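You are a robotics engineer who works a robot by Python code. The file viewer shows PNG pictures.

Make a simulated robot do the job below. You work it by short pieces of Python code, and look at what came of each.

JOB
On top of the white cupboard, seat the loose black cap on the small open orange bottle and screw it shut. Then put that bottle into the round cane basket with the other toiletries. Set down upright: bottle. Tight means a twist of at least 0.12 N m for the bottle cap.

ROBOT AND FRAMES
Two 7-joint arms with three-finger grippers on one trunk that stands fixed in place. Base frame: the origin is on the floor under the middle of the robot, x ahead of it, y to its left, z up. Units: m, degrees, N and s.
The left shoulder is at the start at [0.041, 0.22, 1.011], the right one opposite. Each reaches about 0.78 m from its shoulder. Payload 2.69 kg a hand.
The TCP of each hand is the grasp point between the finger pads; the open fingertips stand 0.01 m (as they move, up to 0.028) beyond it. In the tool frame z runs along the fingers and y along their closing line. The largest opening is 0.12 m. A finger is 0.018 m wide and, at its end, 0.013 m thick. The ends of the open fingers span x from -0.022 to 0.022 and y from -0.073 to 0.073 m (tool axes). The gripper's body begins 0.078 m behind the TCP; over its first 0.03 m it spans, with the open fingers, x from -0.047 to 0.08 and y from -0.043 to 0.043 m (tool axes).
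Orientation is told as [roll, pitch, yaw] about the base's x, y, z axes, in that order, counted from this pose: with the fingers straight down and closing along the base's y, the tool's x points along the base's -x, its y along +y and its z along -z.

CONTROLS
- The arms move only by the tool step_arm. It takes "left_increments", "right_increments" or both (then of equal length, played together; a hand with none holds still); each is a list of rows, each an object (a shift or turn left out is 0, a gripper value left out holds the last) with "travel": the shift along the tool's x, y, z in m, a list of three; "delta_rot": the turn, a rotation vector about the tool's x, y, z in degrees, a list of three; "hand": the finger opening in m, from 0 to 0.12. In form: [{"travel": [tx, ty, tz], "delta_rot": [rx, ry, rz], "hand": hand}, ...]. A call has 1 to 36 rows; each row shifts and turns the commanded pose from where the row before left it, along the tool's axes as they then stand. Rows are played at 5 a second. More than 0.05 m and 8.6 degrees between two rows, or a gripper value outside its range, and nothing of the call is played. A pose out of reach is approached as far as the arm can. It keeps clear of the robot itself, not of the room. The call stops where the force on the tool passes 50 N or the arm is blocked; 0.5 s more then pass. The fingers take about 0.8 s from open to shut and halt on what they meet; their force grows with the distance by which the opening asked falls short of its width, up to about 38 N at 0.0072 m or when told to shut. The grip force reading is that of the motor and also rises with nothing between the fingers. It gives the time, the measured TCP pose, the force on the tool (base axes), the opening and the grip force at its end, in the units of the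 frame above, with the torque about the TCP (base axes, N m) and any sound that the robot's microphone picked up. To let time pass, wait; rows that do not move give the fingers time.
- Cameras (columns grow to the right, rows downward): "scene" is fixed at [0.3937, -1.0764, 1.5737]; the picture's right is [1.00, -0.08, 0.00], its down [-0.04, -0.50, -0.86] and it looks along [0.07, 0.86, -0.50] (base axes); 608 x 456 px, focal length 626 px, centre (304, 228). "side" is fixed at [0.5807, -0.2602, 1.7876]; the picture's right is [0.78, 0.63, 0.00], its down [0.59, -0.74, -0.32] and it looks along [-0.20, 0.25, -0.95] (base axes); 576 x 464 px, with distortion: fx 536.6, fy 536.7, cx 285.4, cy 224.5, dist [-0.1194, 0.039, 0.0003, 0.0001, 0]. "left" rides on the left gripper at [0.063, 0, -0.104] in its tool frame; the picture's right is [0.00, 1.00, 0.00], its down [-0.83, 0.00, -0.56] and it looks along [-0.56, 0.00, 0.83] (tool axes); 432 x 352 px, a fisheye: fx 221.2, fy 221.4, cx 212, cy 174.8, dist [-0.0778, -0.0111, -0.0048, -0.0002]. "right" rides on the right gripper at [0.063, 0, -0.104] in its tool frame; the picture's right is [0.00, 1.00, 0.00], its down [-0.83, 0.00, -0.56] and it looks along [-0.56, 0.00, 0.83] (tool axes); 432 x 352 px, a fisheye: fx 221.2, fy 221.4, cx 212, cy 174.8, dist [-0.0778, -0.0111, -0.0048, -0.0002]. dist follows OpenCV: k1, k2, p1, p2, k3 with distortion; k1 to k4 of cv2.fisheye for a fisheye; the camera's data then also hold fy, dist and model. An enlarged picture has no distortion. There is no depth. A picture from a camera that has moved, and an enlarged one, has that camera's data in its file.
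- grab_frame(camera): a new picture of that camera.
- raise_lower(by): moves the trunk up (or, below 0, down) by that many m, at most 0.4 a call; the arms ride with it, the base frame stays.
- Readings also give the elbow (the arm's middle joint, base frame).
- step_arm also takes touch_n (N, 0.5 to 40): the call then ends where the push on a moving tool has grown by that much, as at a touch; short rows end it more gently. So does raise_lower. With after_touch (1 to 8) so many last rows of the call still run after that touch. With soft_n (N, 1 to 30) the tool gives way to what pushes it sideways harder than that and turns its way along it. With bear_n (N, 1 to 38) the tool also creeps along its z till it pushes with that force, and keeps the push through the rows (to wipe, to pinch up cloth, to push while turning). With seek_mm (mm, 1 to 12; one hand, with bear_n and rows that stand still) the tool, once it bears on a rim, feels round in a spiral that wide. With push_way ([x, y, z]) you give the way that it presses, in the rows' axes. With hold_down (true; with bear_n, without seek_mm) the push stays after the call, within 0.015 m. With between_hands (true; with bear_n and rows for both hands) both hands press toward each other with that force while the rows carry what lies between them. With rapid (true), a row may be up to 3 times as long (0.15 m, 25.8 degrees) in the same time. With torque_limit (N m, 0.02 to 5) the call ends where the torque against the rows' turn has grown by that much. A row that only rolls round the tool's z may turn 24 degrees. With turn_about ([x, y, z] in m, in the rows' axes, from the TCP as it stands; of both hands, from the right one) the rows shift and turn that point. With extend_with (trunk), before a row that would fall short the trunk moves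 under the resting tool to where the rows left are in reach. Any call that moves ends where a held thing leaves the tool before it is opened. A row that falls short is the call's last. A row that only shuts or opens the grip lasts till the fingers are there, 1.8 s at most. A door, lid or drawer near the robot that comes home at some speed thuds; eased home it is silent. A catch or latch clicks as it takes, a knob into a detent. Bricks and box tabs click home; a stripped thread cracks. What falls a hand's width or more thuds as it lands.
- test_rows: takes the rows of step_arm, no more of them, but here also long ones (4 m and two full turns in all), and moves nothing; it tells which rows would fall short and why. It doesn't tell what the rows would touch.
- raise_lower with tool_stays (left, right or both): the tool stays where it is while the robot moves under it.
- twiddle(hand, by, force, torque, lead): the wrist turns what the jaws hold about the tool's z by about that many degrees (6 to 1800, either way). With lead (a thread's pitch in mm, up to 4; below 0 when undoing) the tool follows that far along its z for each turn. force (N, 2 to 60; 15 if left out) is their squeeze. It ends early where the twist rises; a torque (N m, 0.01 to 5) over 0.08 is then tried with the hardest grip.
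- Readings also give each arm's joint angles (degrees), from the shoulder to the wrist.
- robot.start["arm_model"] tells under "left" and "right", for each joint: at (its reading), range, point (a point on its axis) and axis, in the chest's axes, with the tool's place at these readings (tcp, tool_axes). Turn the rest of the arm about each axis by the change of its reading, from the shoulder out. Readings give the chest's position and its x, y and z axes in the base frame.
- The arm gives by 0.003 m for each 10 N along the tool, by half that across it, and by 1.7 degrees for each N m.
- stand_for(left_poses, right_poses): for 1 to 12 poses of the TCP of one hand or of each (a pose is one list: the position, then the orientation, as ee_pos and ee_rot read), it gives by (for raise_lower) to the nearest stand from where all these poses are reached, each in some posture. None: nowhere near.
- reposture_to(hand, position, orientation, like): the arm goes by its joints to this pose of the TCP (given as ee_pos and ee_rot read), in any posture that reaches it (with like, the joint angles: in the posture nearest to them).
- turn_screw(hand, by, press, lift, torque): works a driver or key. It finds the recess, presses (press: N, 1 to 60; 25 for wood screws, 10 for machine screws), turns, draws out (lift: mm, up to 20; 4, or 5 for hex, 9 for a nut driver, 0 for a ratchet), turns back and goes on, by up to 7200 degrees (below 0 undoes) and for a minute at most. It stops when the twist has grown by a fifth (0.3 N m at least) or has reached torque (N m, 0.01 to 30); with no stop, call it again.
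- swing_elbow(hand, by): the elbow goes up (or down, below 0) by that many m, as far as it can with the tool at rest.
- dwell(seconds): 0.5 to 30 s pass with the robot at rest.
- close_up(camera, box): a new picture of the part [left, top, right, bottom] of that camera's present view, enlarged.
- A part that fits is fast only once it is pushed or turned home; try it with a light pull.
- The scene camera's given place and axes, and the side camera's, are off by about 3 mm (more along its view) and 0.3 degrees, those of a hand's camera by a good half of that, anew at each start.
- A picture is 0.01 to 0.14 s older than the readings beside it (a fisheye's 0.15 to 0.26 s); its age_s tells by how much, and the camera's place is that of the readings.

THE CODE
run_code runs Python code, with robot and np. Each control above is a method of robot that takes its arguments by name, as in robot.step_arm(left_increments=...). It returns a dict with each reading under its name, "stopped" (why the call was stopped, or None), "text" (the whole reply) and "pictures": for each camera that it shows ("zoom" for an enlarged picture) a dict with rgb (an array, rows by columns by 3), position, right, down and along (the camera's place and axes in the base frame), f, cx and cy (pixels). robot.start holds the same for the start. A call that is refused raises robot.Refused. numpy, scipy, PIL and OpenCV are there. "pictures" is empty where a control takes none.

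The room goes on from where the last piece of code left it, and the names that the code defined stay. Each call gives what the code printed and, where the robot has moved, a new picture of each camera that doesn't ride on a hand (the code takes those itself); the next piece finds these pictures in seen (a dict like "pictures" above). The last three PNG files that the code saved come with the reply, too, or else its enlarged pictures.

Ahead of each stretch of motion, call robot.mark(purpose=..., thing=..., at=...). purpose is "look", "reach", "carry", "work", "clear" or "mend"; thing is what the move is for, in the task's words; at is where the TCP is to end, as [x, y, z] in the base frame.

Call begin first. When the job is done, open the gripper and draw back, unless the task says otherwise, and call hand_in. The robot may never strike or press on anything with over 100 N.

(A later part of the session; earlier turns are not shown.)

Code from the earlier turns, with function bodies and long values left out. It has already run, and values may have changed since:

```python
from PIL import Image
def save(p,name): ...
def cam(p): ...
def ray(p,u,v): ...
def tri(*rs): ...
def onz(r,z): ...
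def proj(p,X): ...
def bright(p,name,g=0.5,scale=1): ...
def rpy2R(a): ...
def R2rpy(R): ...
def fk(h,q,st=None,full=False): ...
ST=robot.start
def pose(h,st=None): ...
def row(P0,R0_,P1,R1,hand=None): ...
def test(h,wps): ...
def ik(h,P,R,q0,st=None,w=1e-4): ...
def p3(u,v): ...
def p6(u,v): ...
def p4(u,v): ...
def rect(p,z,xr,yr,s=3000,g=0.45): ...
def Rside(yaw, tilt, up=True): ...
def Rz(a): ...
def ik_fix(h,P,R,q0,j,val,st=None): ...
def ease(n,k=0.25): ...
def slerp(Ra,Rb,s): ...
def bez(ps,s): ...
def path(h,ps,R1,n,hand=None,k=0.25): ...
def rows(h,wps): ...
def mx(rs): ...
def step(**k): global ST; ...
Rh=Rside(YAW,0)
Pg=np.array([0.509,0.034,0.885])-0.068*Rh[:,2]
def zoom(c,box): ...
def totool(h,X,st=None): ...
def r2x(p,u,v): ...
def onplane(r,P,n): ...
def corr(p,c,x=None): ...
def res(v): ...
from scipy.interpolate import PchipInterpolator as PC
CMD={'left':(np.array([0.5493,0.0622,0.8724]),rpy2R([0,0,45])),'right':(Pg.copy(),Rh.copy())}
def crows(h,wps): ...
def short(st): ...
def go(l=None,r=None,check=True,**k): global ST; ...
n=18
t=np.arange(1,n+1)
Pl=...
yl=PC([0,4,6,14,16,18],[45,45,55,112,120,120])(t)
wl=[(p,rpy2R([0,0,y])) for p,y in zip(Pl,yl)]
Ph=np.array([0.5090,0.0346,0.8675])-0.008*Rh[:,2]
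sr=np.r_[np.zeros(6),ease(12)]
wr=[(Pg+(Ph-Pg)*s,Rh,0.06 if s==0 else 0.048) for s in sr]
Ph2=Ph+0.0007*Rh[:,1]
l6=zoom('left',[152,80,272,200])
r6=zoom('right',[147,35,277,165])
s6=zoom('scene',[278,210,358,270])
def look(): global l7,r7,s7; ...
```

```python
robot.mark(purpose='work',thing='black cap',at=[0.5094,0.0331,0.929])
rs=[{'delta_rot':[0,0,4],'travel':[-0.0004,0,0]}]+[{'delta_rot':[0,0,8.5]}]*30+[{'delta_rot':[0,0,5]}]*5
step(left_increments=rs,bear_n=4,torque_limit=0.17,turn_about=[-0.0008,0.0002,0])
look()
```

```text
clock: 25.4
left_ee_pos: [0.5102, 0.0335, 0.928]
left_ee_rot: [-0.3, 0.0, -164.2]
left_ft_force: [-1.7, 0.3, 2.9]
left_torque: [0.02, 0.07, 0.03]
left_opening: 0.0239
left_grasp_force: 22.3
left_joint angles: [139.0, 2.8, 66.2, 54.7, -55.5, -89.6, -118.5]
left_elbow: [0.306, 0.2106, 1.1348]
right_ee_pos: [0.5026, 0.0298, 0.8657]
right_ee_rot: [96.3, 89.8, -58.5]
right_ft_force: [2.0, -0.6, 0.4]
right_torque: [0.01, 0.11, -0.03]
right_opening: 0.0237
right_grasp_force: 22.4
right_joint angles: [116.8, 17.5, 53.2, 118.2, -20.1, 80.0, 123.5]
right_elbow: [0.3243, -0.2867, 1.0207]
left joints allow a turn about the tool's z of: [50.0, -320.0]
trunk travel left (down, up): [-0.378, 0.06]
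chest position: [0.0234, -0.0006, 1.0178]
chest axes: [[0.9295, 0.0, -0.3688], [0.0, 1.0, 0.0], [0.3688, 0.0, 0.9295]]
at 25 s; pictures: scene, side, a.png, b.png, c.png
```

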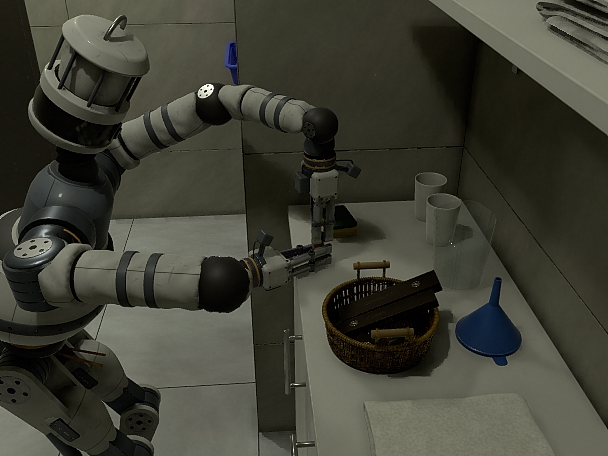

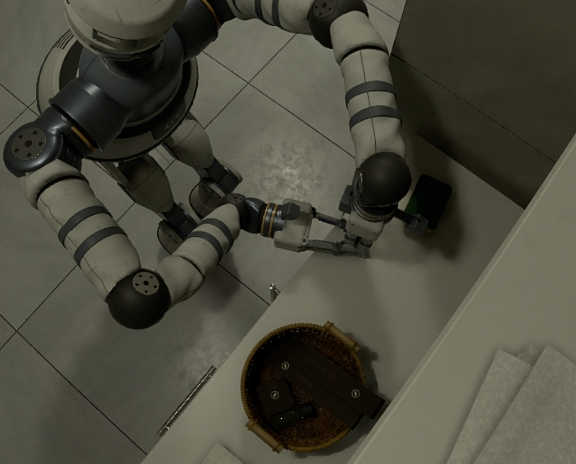

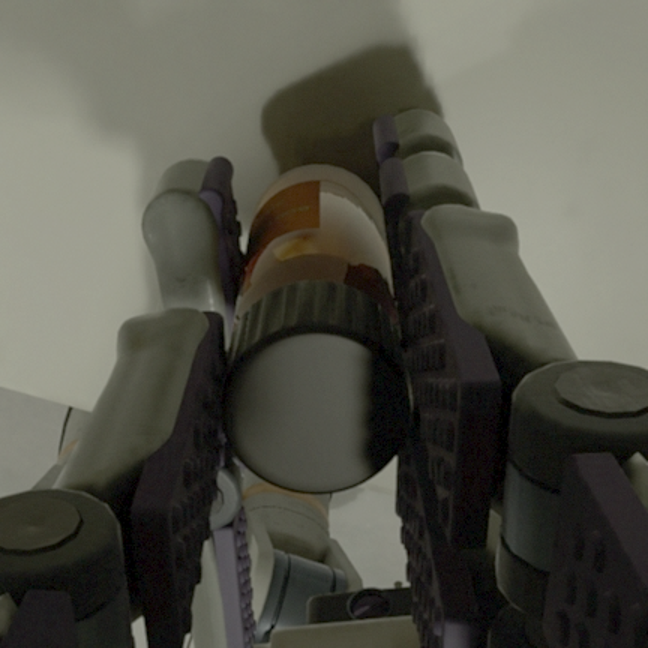

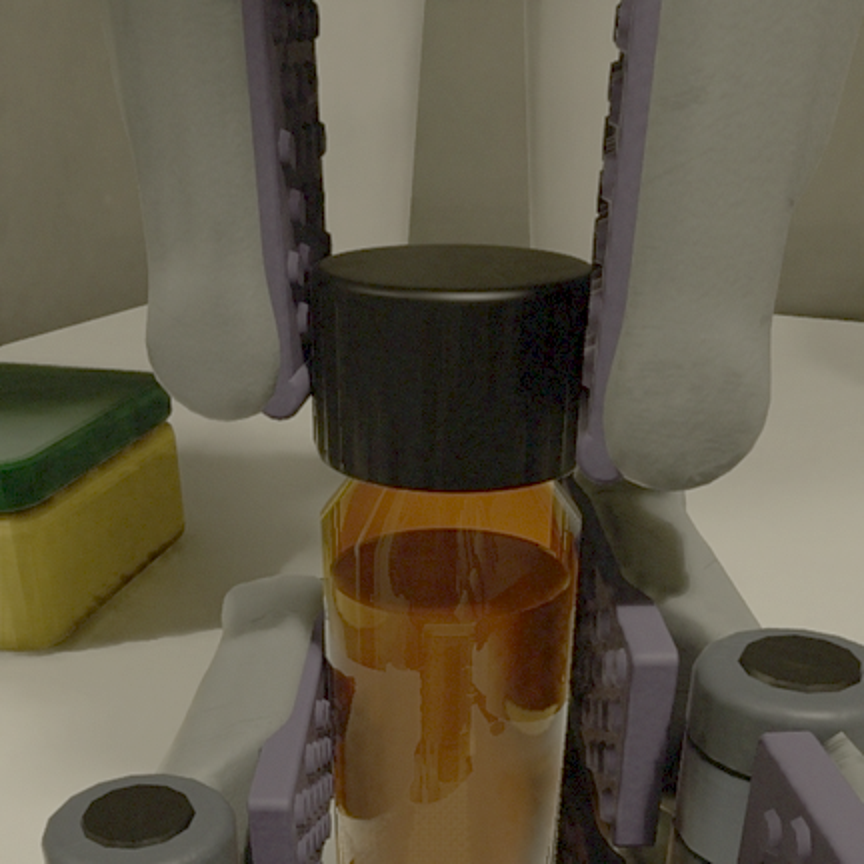

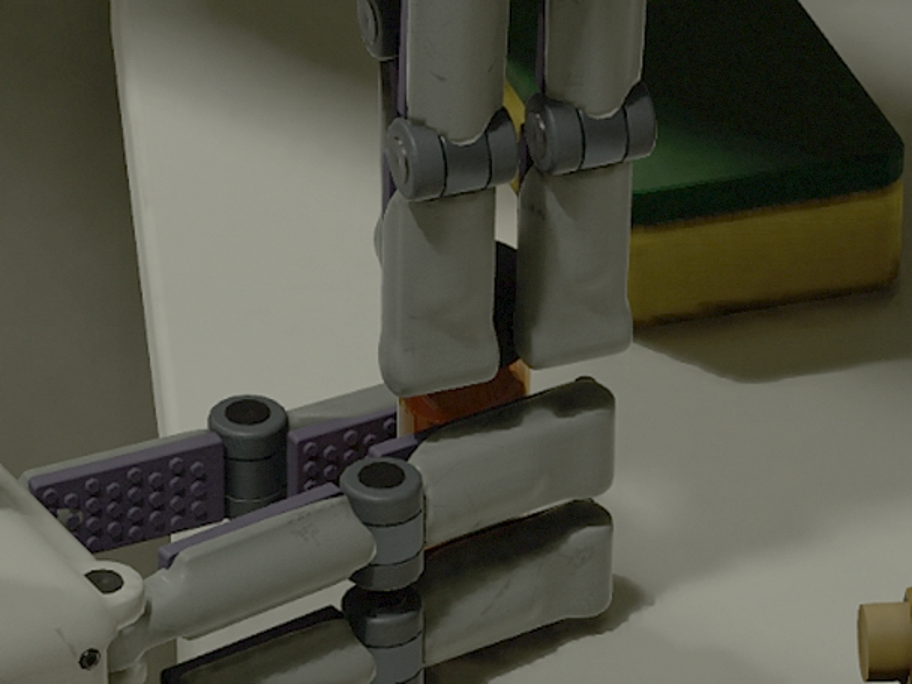

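```python
rs=[{'delta_rot':[0,0,4]}]*12
print(robot.test_rows(left_increments=rs)['text'])
step(left_increments=rs,bear_n=4,torque_limit=0.16,turn_about=[-0.0008,0.0002,0])
look()
```

```text
every row is in reach
clock: 28.2
left_ee_pos: [0.5104, 0.0331, 0.9275]
left_ee_rot: [-0.1, 0.0, 147.9]
left_ft_force: [-2.8, 0.5, 3.0]
left_torque: [0.04, 0.05, 0.01]
left_opening: 0.0239
left_grasp_force: 22.8
left_joint angles: [137.3, 3.7, 70.0, 54.9, -59.0, -90.9, -165.2]
left_elbow: [0.3076, 0.2117, 1.1279]
right_ee_pos: [0.5026, 0.0299, 0.8657]
right_ee_rot: [82.3, 89.8, -72.5]
right_ft_force: [1.7, 0.6, 0.2]
right_torque: [-0.07, 0.07, 0.0]
right_opening: 0.0237
right_grasp_force: 22.3
right_joint angles: [116.9, 17.4, 53.2, 118.2, -20.1, 80.0, 123.5]
right_elbow: [0.3288, -0.2873, 1.0184]
left joints allow a turn about the tool's z of: [10.0, -360.0]
trunk travel left (down, up): [-0.378, 0.06]
chest position: [0.0234, -0.0006, 1.0178]
chest axes: [[0.9295, 0.0, -0.3688], [0.0, 1.0, 0.0], [0.3688, 0.0, 0.9295]]
at 28 s; pictures: scene, side, a.png, b.png, c.png
```

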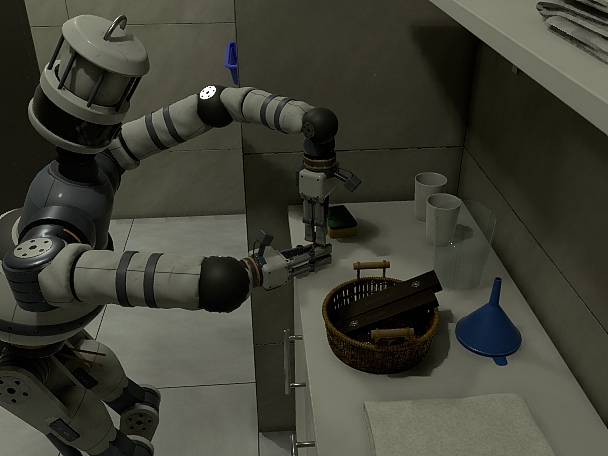

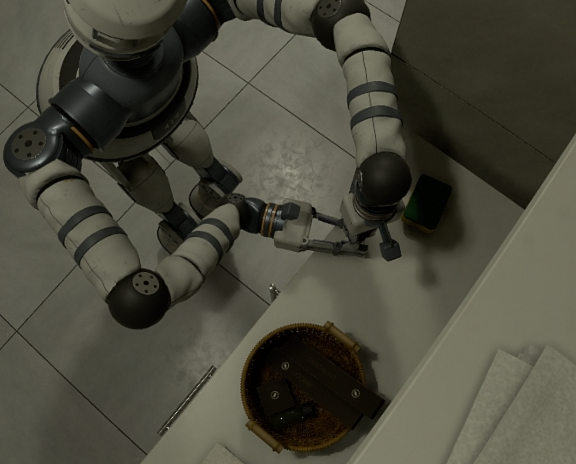

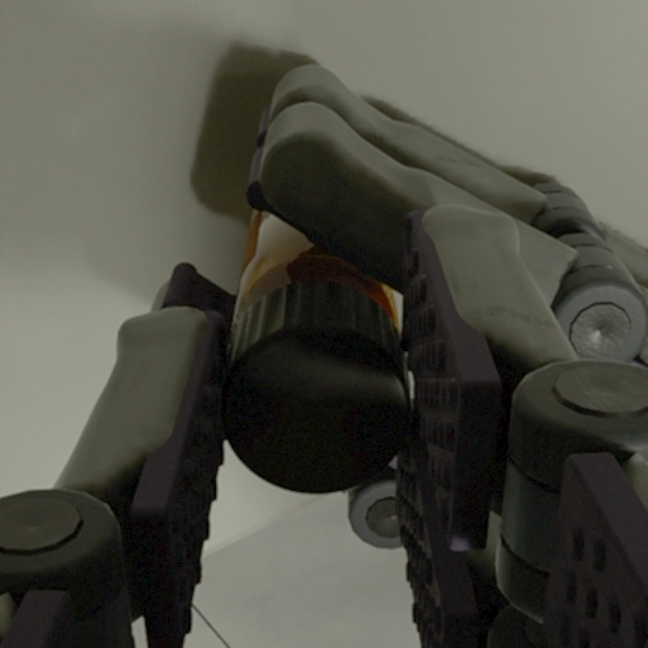

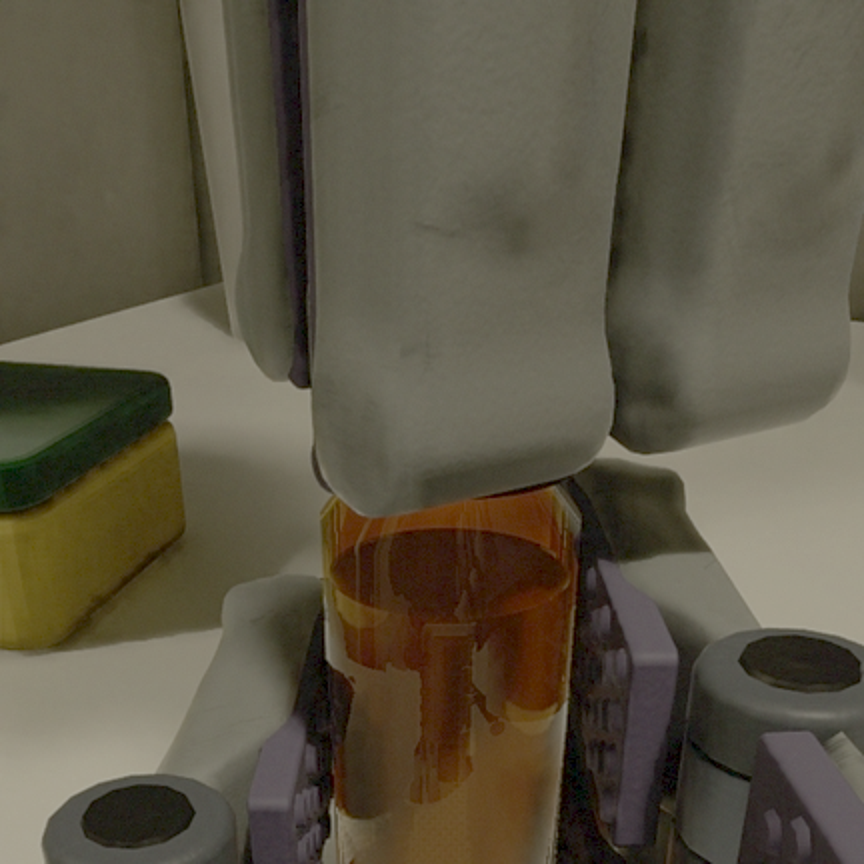

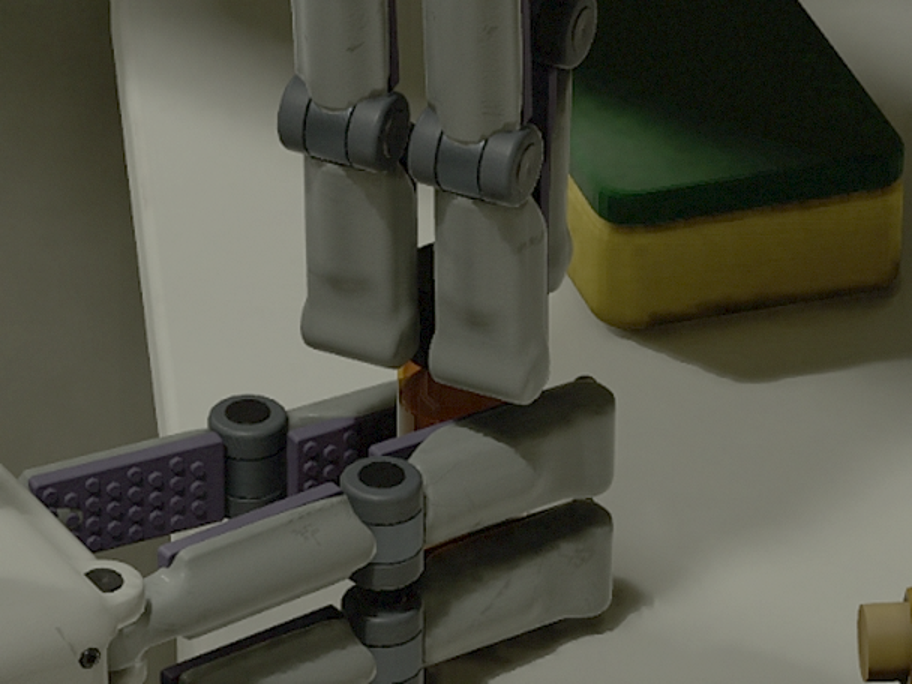

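```python
P,R=pose('left')
sh=[float(x) for x in R.T@np.array([-0.0012,0.0004,0.0008])]
rs=[{'hand':0.036},{'travel':sh,'delta_rot':[0,0,-8]}]+[{'delta_rot':[0,0,-24]}]*6+[{'delta_rot':[0,0,-12]},{'hand':0.018}]
step(left_increments=rs)
look()
```

```text
clock: 32.4
left_ee_pos: [0.5105, 0.0313, 0.9293]
left_ee_rot: [0.0, 0.0, -48.2]
left_ft_force: [0.5, -1.1, 0.6]
left_torque: [-0.02, 0.01, 0.01]
left_opening: 0.0239
left_grasp_force: 22.5
left_joint angles: [146.9, -2.7, 46.5, 54.4, -35.5, -82.2, -9.6]
left_elbow: [0.2867, 0.1845, 1.1612]
right_ee_pos: [0.5024, 0.0301, 0.8658]
right_ee_rot: [106.8, 89.7, -48.0]
right_ft_force: [0.3, 0.3, -0.3]
right_torque: [-0.05, 0.03, 0.0]
right_opening: 0.0237
right_grasp_force: 22.5
right_joint angles: [116.8, 17.4, 53.1, 118.2, -20.3, 80.0, 123.5]
right_elbow: [0.3288, -0.2873, 1.0184]
left joints allow a turn about the tool's z of: [170.0, -200.0]
trunk travel left (down, up): [-0.378, 0.06]
chest position: [0.0235, -0.0006, 1.018]
chest axes: [[0.9296, 0.0, -0.3685], [0.0, 1.0, 0.0], [0.3685, 0.0, 0.9296]]
at 32 s; pictures: scene, side, a.png, b.png, c.png
```

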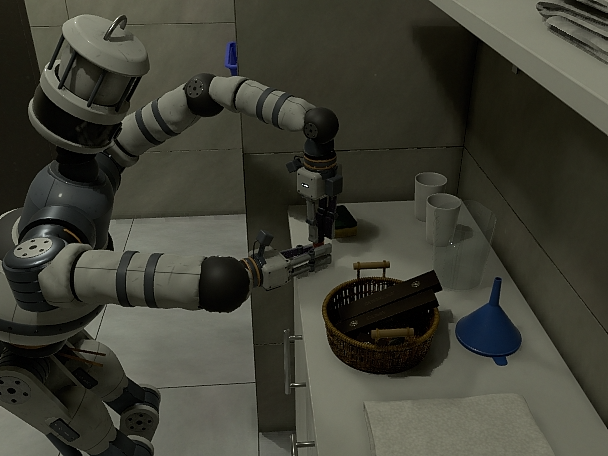

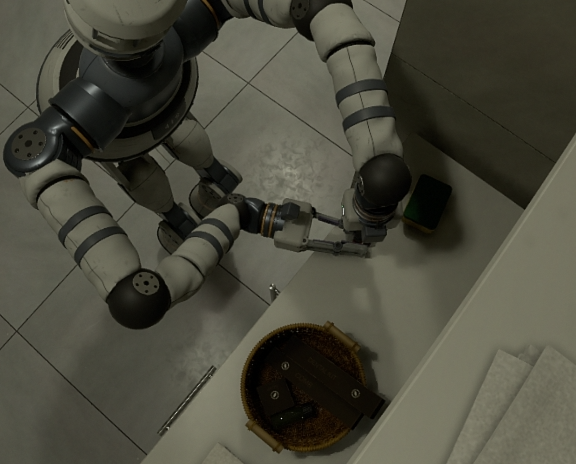

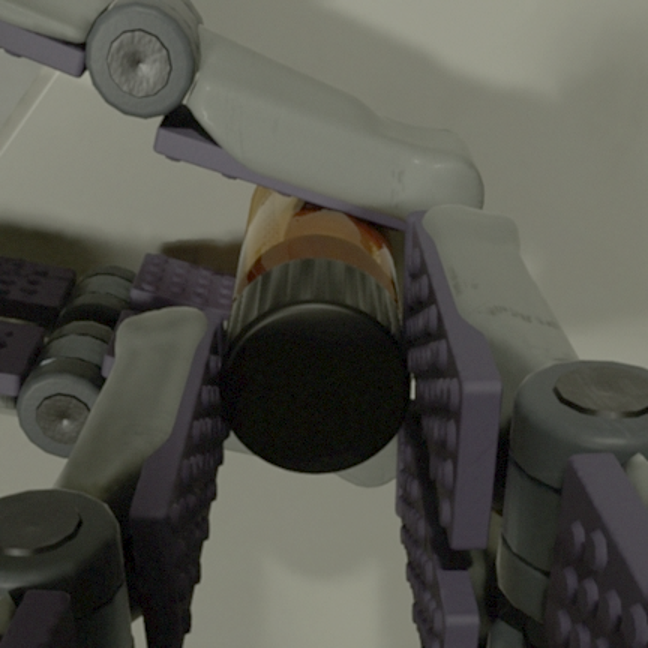

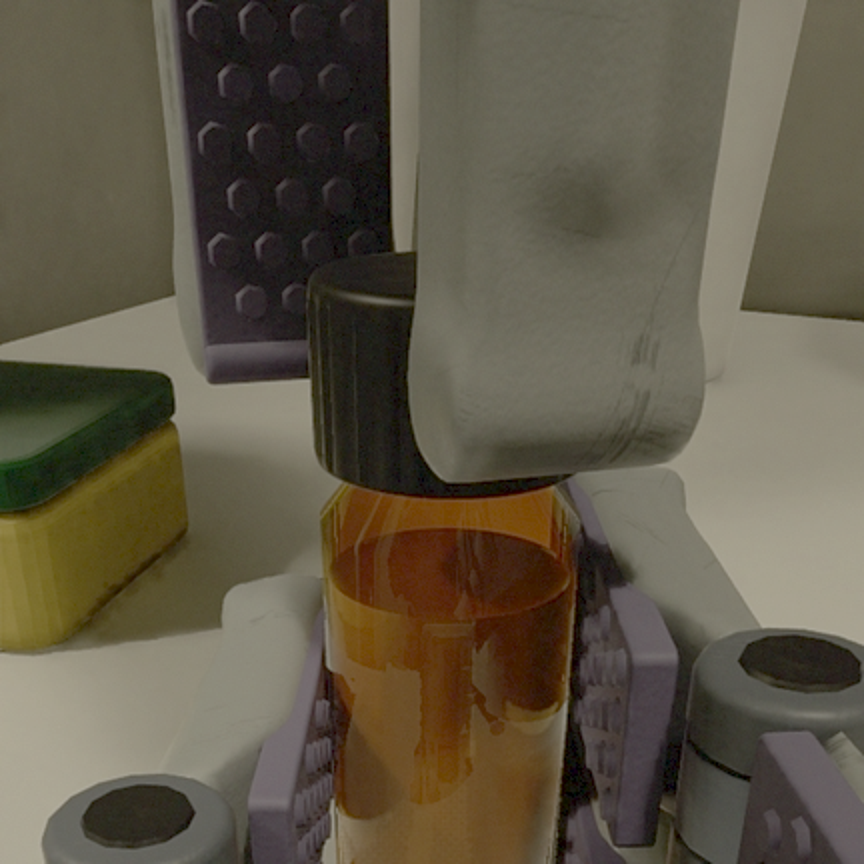

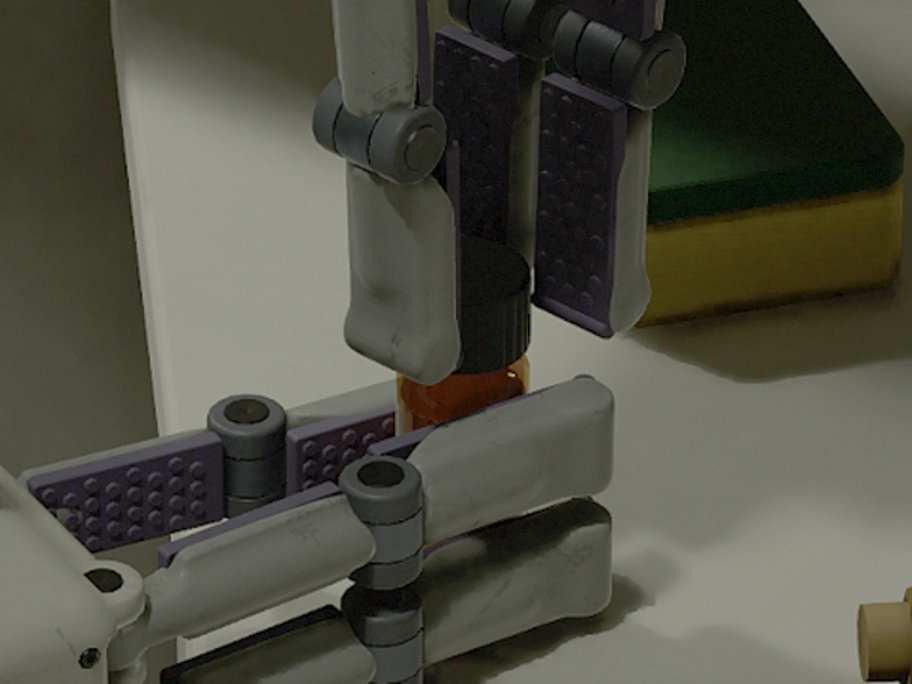

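```python
rs=[{'delta_rot':[0,0,4.5]}]*36
step(left_increments=rs,bear_n=4,torque_limit=0.17,turn_about=[0.0014,0.0002,0])
look()
```

```text
clock: 34.4
left_ee_pos: [0.5098, 0.0314, 0.9278]
left_ee_rot: [0.1, -0.2, -66.3]
left_ft_force: [-0.4, -0.9, -0.4]
left_torque: [0.0, 0.03, -0.03]
left_opening: 0.0239
left_grasp_force: 22.4
left_joint angles: [146.4, -1.5, 48.9, 55.4, -38.0, -82.2, -26.4]
left_elbow: [0.2878, 0.1893, 1.1606]
right_ee_pos: [0.5022, 0.0301, 0.8658]
right_ee_rot: [102.5, 89.6, -52.4]
right_ft_force: [-0.4, 1.2, -0.7]
right_torque: [-0.04, 0.0, 0.08]
right_opening: 0.0237
right_grasp_force: 22.0
right_joint angles: [116.8, 17.3, 53.2, 118.2, -20.1, 80.3, 123.3]
right_elbow: [0.3256, -0.2847, 1.0193]
left joints allow a turn about the tool's z of: [150.0, -220.0]
trunk travel left (down, up): [-0.378, 0.06]
chest position: [0.0235, -0.0006, 1.018]
chest axes: [[0.9296, 0.0, -0.3686], [0.0, 1.0, 0.0], [0.3686, 0.0, 0.9296]]
stopped in row 5 (left hand): the torque grew by the amount asked; the commanded pose is now the measured one
at 34 s; pictures: scene, side, a.png, b.png, c.png
```

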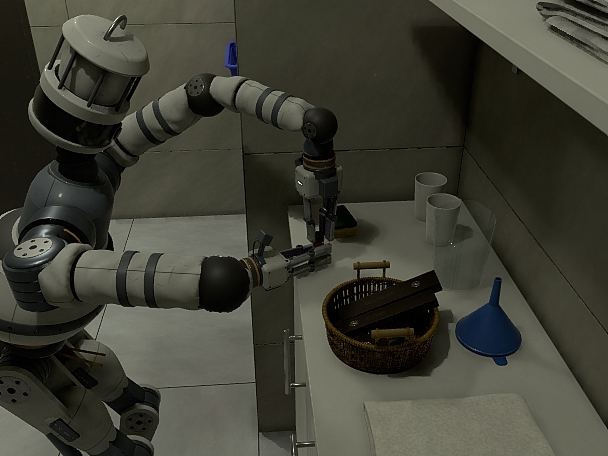

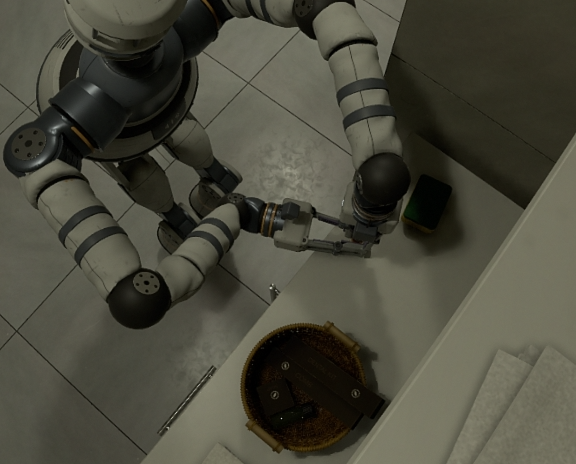

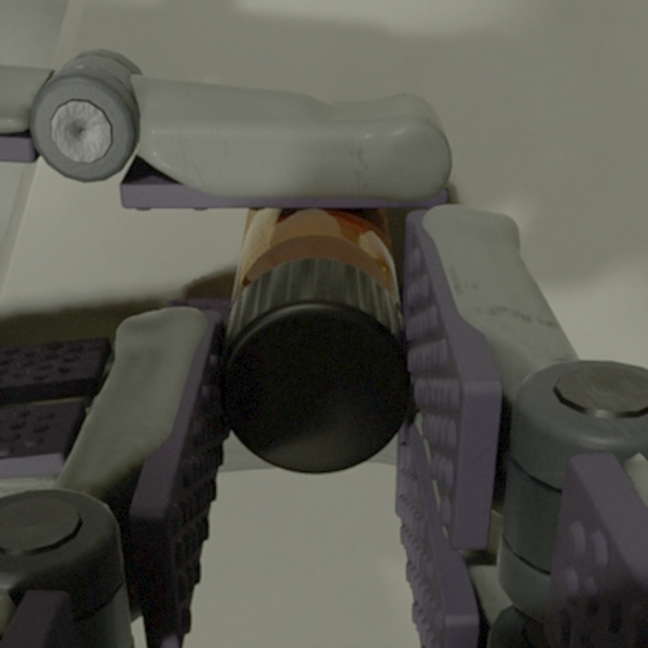

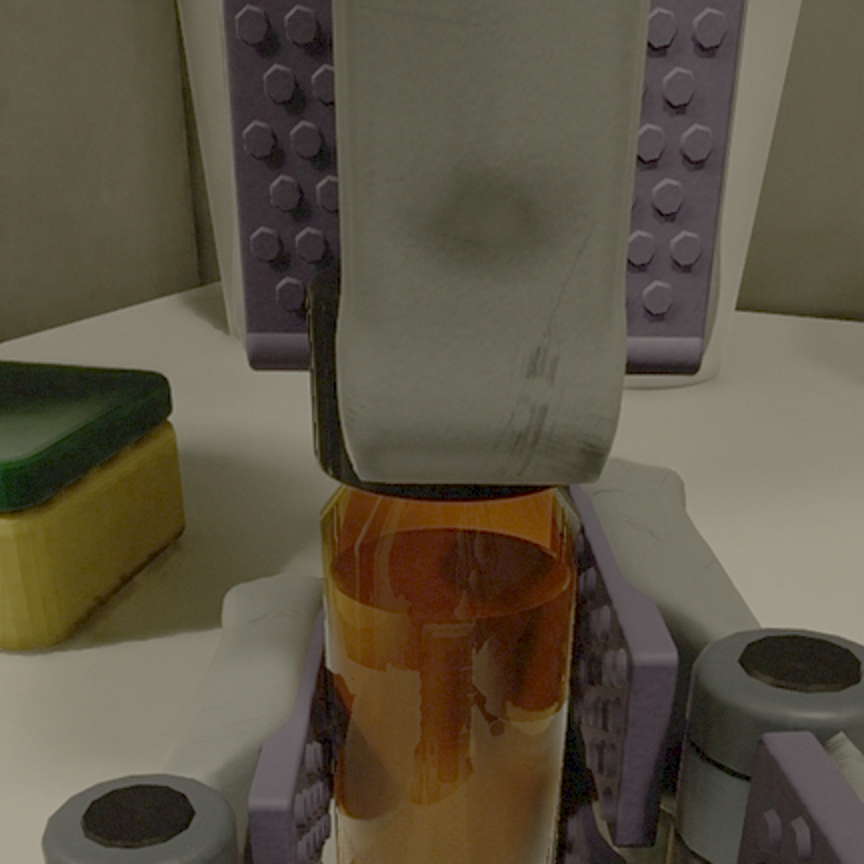

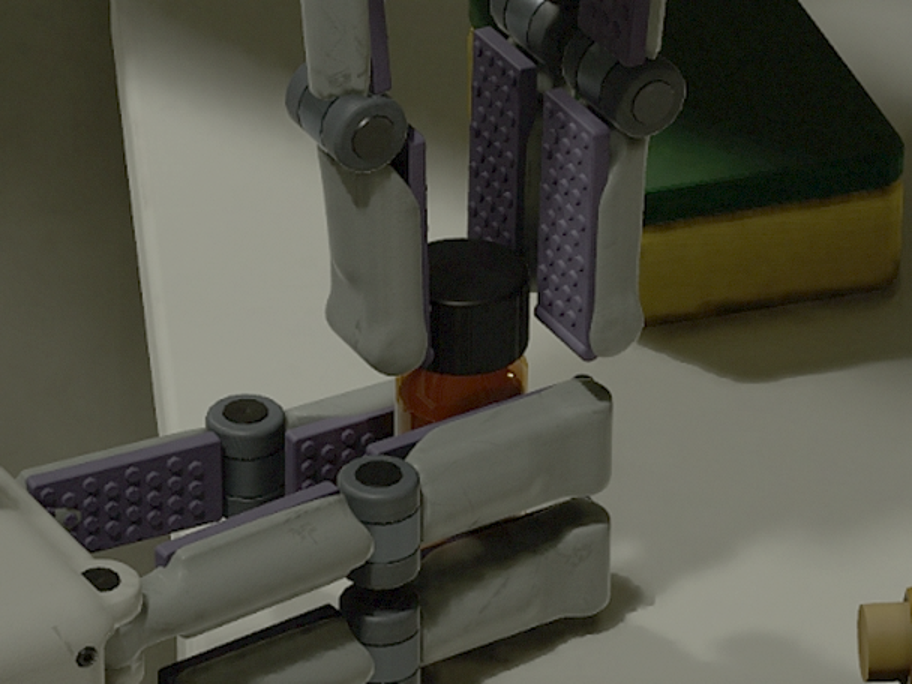

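```python
step(left_increments=[{'delta_rot':[0,0,0.7]}]*12,torque_limit=0.2,turn_about=[0.0014,0.0002,0])
look()
```

```text
clock: 36.4
left_ee_pos: [0.5103, 0.0314, 0.9278]
left_ee_rot: [-0.1, 0.3, -69.1]
left_ft_force: [-0.3, 1.6, 0.5]
left_torque: [0.01, 0.01, 0.13]
left_opening: 0.0239
left_grasp_force: 22.1
left_joint angles: [145.8, -1.9, 49.2, 54.2, -38.3, -83.2, -29.4]
left_elbow: [0.289, 0.189, 1.1574]
right_ee_pos: [0.5026, 0.03, 0.8657]
right_ee_rot: [69.8, 89.8, -85.8]
right_ft_force: [-0.2, 0.4, -0.8]
right_torque: [0.0, 0.01, -0.12]
right_opening: 0.0237
right_grasp_force: 22.5
right_joint angles: [116.6, 17.0, 53.6, 118.1, -19.4, 80.9, 123.1]
right_elbow: [0.3268, -0.281, 1.018]
left joints allow a turn about the tool's z of: [150.0, -220.0]
trunk travel left (down, up): [-0.378, 0.06]
chest position: [0.0235, -0.0006, 1.018]
chest axes: [[0.9296, 0.0, -0.3686], [0.0, 1.0, 0.0], [0.3686, 0.0, 0.9296]]
stopped in row 6 (left hand): the torque grew by the amount asked; the commanded pose is now the measured one
at 36 s; pictures: scene, side, a.png, b.png, c.png
```

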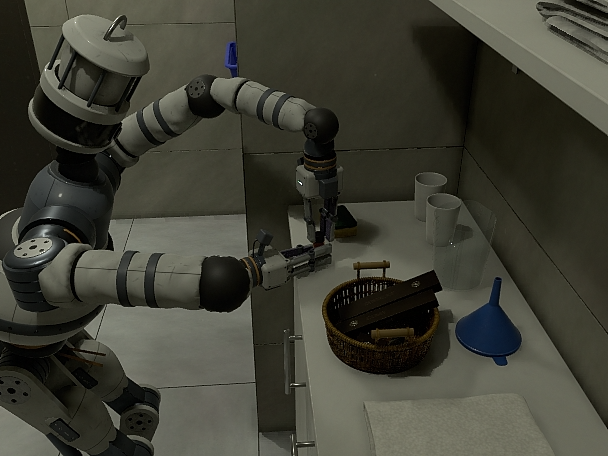

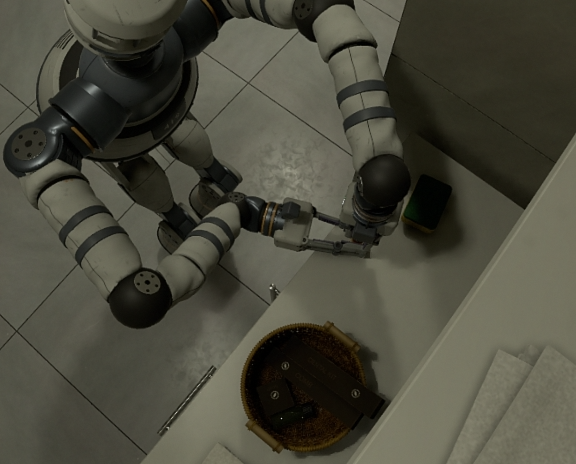

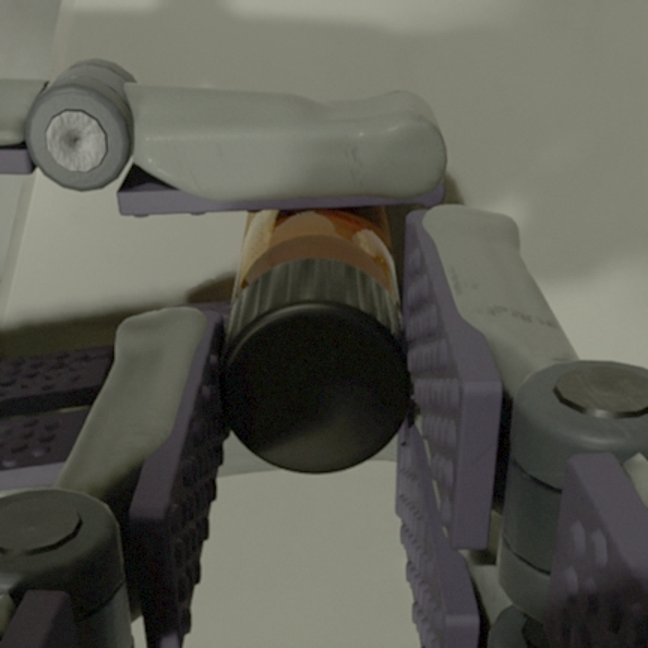

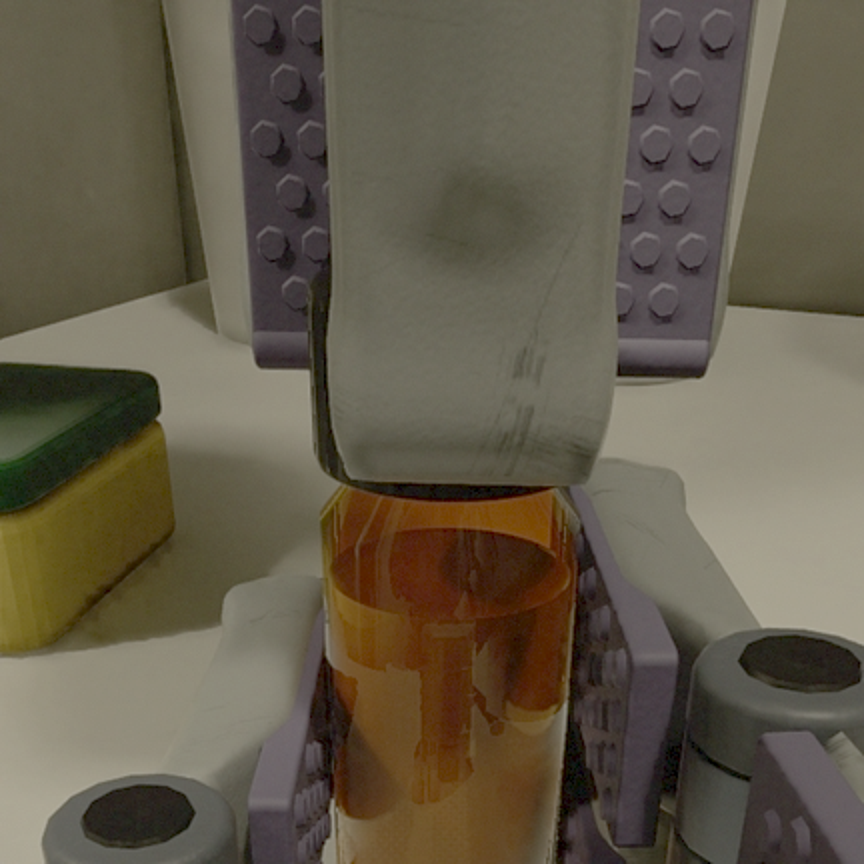

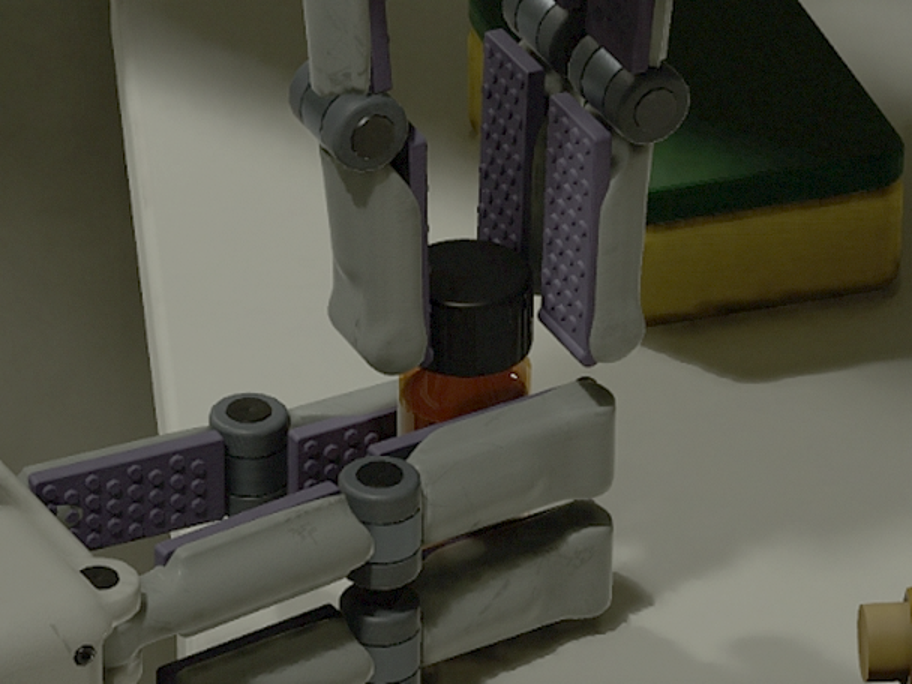

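```python
def avgzoom(c,box,n=6):
    ps=[zoom(c,box) for _ in range(n)];p=dict(ps[0]);p['rgb']=np.mean([q['rgb'] for q in ps],0);return p
bA=corr(avgzoom('side',[270,380,370,460]),'side');bD=corr(avgzoom('side',[235,335,335,415]),'side')
Image.fromarray(rect(bA,0.846,(0.57,0.71),(-0.34,-0.19),6000)).save('a.png')
Image.fromarray(rect(bD,0.846,(0.47,0.61),(-0.32,-0.17),6000,0.35)).save('b.png')
bS=corr(avgzoom('scene',[315,255,455,380]),'scene');bright(bS,'c.png',0.45,2)
```

```text
at 36 s; pictures: a.png, b.png, c.png
```

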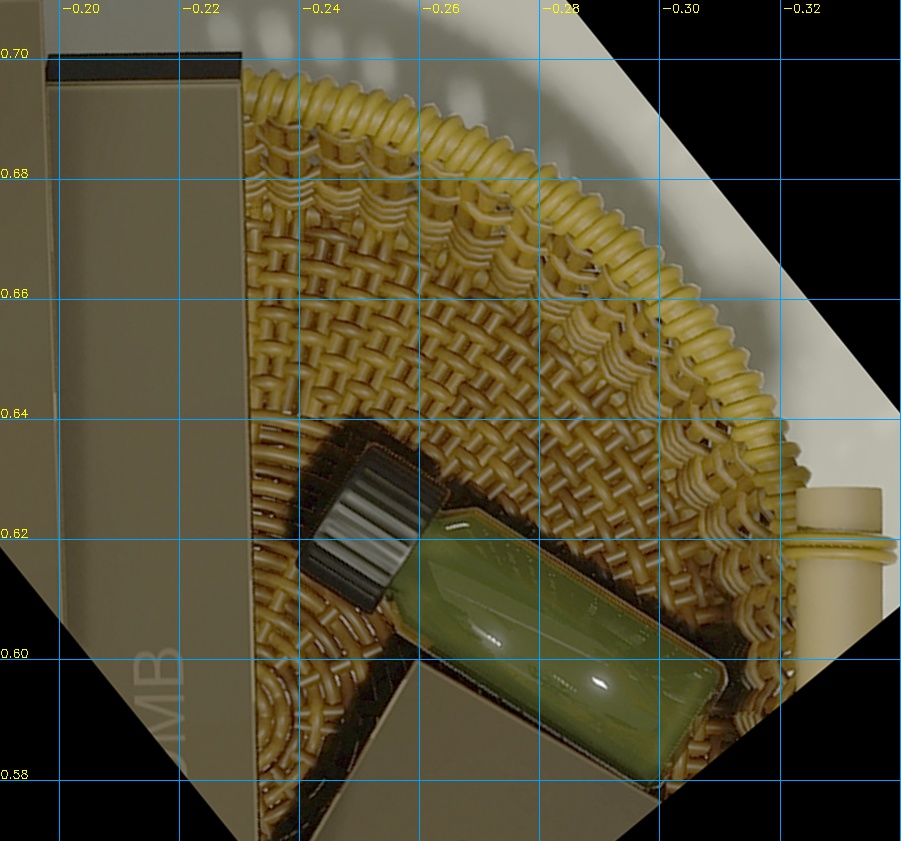

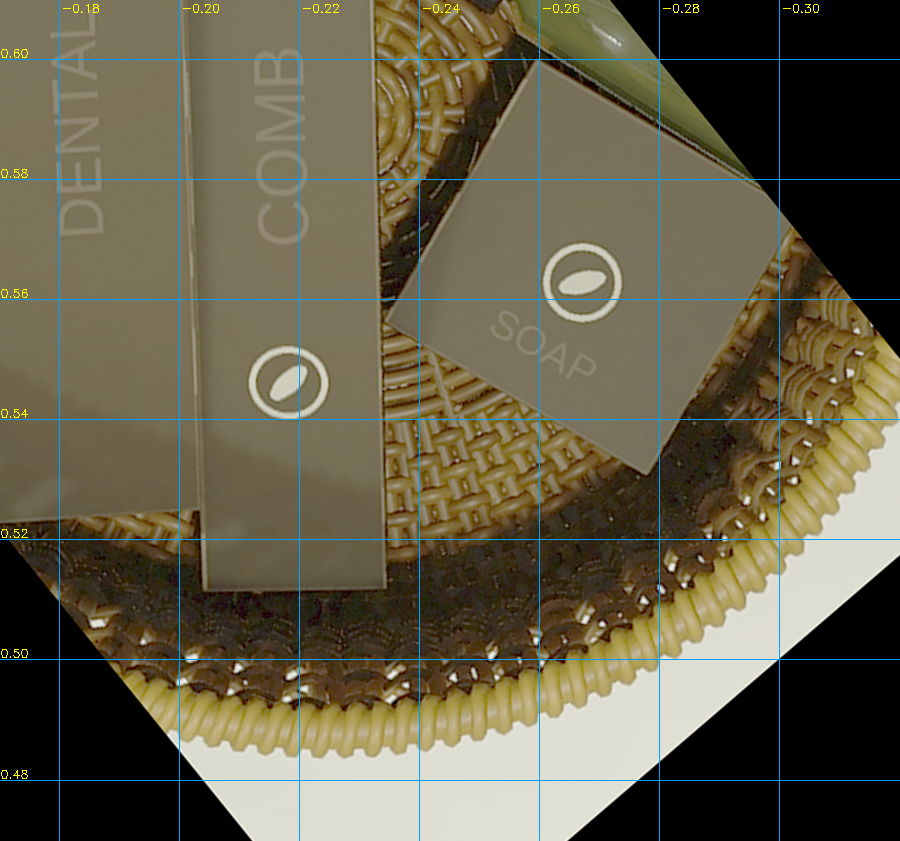

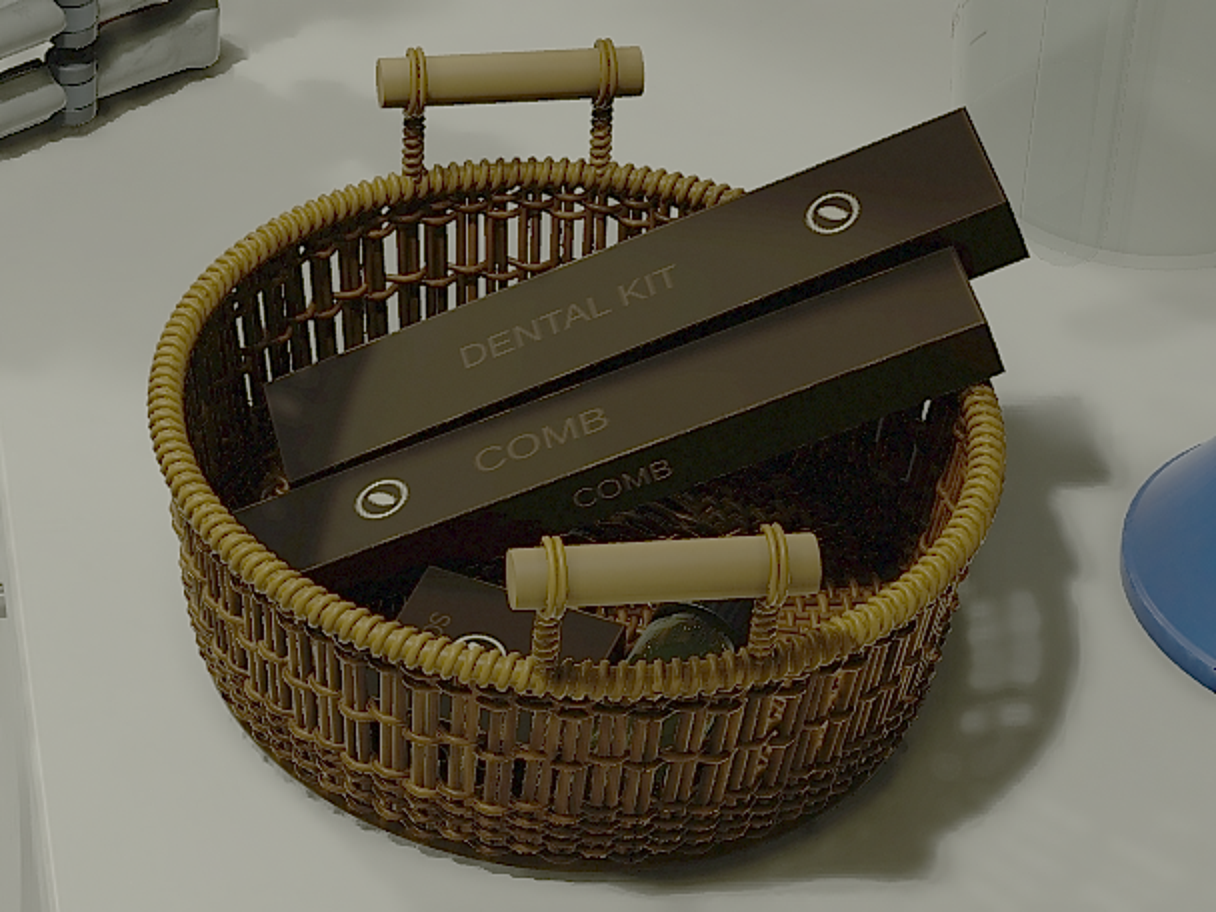

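```python
ey=np.array([0,1.,0])
print('rim near',onplane(r2x(bS,620,680),np.array([0,-0.3215,0]),ey),'far',onplane(r2x(bS,520,172),np.array([0,-0.1295,0]),ey))
c1=onplane(r2x(bS,985,323),np.array([0,-0.2335,0]),ey);c0=onplane(r2x(bS,310,570),np.array([0,-0.2345,0]),ey);print('comb',c0,c1)
print('handle',onplane(r2x(bS,660,570),np.array([0,-0.322,0]),ey))
BC=np.array([0.5905,-0.2255]);ZF=0.846
def clear(X):
    r=np.linalg.norm(X[:,:2]-BC,axis=1);z=X[:,2]
    rim=np.hypot(r-0.096,z-0.905)-0.0045
    wall=np.where(z<0.905,np.interp(z,[0.846,0.86,0.905],[0.084,0.088,0.093])-r,1)
    zc=c0[2]+(X[:,0]-c0[0])*(c1[2]-c0[2])/(c1[0]-c0[0])
    a=-0.234-X[:,1];b=(z-zc)*0.93
    comb=np.where((a>0)&(b>0),np.hypot(a,b),np.maximum(a,b))
    def seg(A,B_,rad):
        A=np.array(A);B_=np.array(B_);t=np.clip((X-A)@(B_-A)/((B_-A)@(B_-A)),0,1);return np.linalg.norm(X-A-t[:,None]*(B_-A),axis=1)-rad
    return np.array([rim.min(),wall.min(),comb.min(),seg([0.6245,-0.2465,0.858],[0.589,-0.305,0.858],0.0122).min(),seg([0.558,-0.322,0.936],[0.624,-0.322,0.936],0.008).min()])
def fingerpts(o):
    pts=[]
    prof=[(0,0.0275)]+[(0.0068+0.0062*np.cos(a),0.0215+0.0062*np.sin(a)) for a in np.linspace(0,np.pi/2,4)]+[(y,z) for y in(0,0.013) for z in np.arange(-0.02,0.022,0.004)]+[(0.018,z) for z in(-0.02,-0.026,-0.04,-0.06)]
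    for xs,sd in(((-.009,0,.009),-1),((-.022,-.013,-.004,.004,.013,.022),1)):
        pts+=[(x,sd*(o/2+y),z) for x in xs for y,z in prof]
    return np.array(pts)
FP=np.vstack([fingerpts(0.024),fingerpts(0.031)])
best=[]
for up in(True,False):
 for th in(40,45,50,55,60):
  for zc in(0.016,0.019):
   b=[]
   for yaw in range(-70,25,5):
    for ang in np.arange(-48,-24,2):
     for rad in(0.0665,0.0675,0.0685):
      sp=BC+rad*np.array([np.cos(np.radians(ang)),np.sin(np.radians(ang))])
      g=(sp-BC)@np.array([.854,-.521])-0.051-0.0122;w=0.084-rad-0.0122
      R=Rside(yaw,th,up);P=np.r_[sp,ZF+0.0615]-zc*R[:,2]
      c=clear(P+FP@R.T);b.append((min(c.min(),g,w)+0.2*c.min(),yaw,sp,g,w,c,P))
   m=max(b,key=lambda x:x[0]);R=Rside(m[1],th,up)
   print(up,th,zc,m[1],m[2],round(m[3],4),round(m[4],4),m[5],round(np.linalg.norm(m[6]-0.2205*R[:,2]-np.array([0.041,-0.22,1.011])),3))
```

```text
rim near [ 0.5841 -0.3215  0.905 ] far [ 0.595  -0.1295  0.9063]
comb [ 0.5285 -0.2345  0.8671] [ 0.6857 -0.2335  0.9309]
handle [ 0.5906 -0.322   0.9359]
True 40 0.016 -40 [ 0.6398 -0.2731] 0.0037 0.0033 [0.0034 0.0081 0.0037 0.0187 0.0147] 0.467
True 40 0.019 -30 [ 0.6398 -0.2731] 0.0037 0.0033 [0.0044 0.0079 0.0046 0.0212 0.0148] 0.444
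True 45 0.016 -45 [ 0.6398 -0.2731] 0.0037 0.0033 [0.0037 0.0101 0.0045 0.0172 0.0147] 0.489
True 45 0.019 -45 [ 0.6381 -0.2748] 0.0031 0.0033 [0.006  0.0116 0.006  0.018  0.0129] 0.486
True 50 0.016 -45 [ 0.6414 -0.2713] 0.0042 0.0033 [0.0033 0.0058 0.0035 0.0172 0.0163] 0.502
True 50 0.019 -45 [ 0.6398 -0.2731] 0.0037 0.0033 [0.0057 0.0125 0.0056 0.0184 0.0144] 0.5
True 55 0.016 -55 [ 0.6391 -0.2724] 0.0027 0.0043 [0.0026 0.0043 0.0068 0.0159 0.016 ] 0.531
True 55 0.019 -50 [ 0.6414 -0.2713] 0.0042 0.0033 [0.0045 0.0122 0.0051 0.0186 0.0163] 0.523
True 60 0.016 -55 [ 0.6414 -0.2682] 0.0026 0.0053 [0.003  0.0043 0.0038 0.0166 0.0194] 0.544
True 60 0.019 -50 [ 0.6422 -0.2689] 0.0036 0.0043 [0.0036 0.0073 0.0037 0.0193 0.0182] 0.536
False 40 0.016 -30 [ 0.6357 -0.2757] 0.0015 0.0043 [0.0011 0.0065 0.0013 0.0194 0.0192] 0.442
False 40 0.019 -20 [ 0.6374 -0.2741] 0.0021 0.0043 [0.0021 0.0063 0.0032 0.0183 0.0169] 0.427
False 45 0.016 -35 [ 0.6357 -0.2757] 0.0015 0.0043 [0.0021 0.0085 0.0013 0.0193 0.0198] 0.464
False 45 0.019 -30 [ 0.6363 -0.2764] 0.0025 0.0033 [0.0023 0.008  0.0031 0.0198 0.0178] 0.454
False 50 0.016 -35 [ 0.6357 -0.2757] 0.0015 0.0043 [0.0021 0.0036 0.0018 0.0188 0.019 ] 0.478
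False 50 0.019 -35 [ 0.6363 -0.2764] 0.0025 0.0033 [0.0032 0.01   0.0024 0.0203 0.0183] 0.477
False 55 0.016 -35 [ 0.6381 -0.2748] 0.0031 0.0033 [0.0021 0.0033 0.0018 0.0194 0.0189] 0.495
False 55 0.019 -35 [ 0.6363 -0.2764] 0.0025 0.0033 [0.003  0.0104 0.0034 0.0205 0.0175] 0.492
False 60 0.016 -30 [ 0.6374 -0.2741] 0.0021 0.0043 [0.0017 0.0031 0.0028 0.0185 0.0171] 0.504
False 60 0.019 -35 [ 0.6363 -0.2764] 0.0025 0.0033 [0.0031 0.0055 0.0039 0.021  0.0164] 0.508
at 36 s; pictures: none, as the robot has not moved
```

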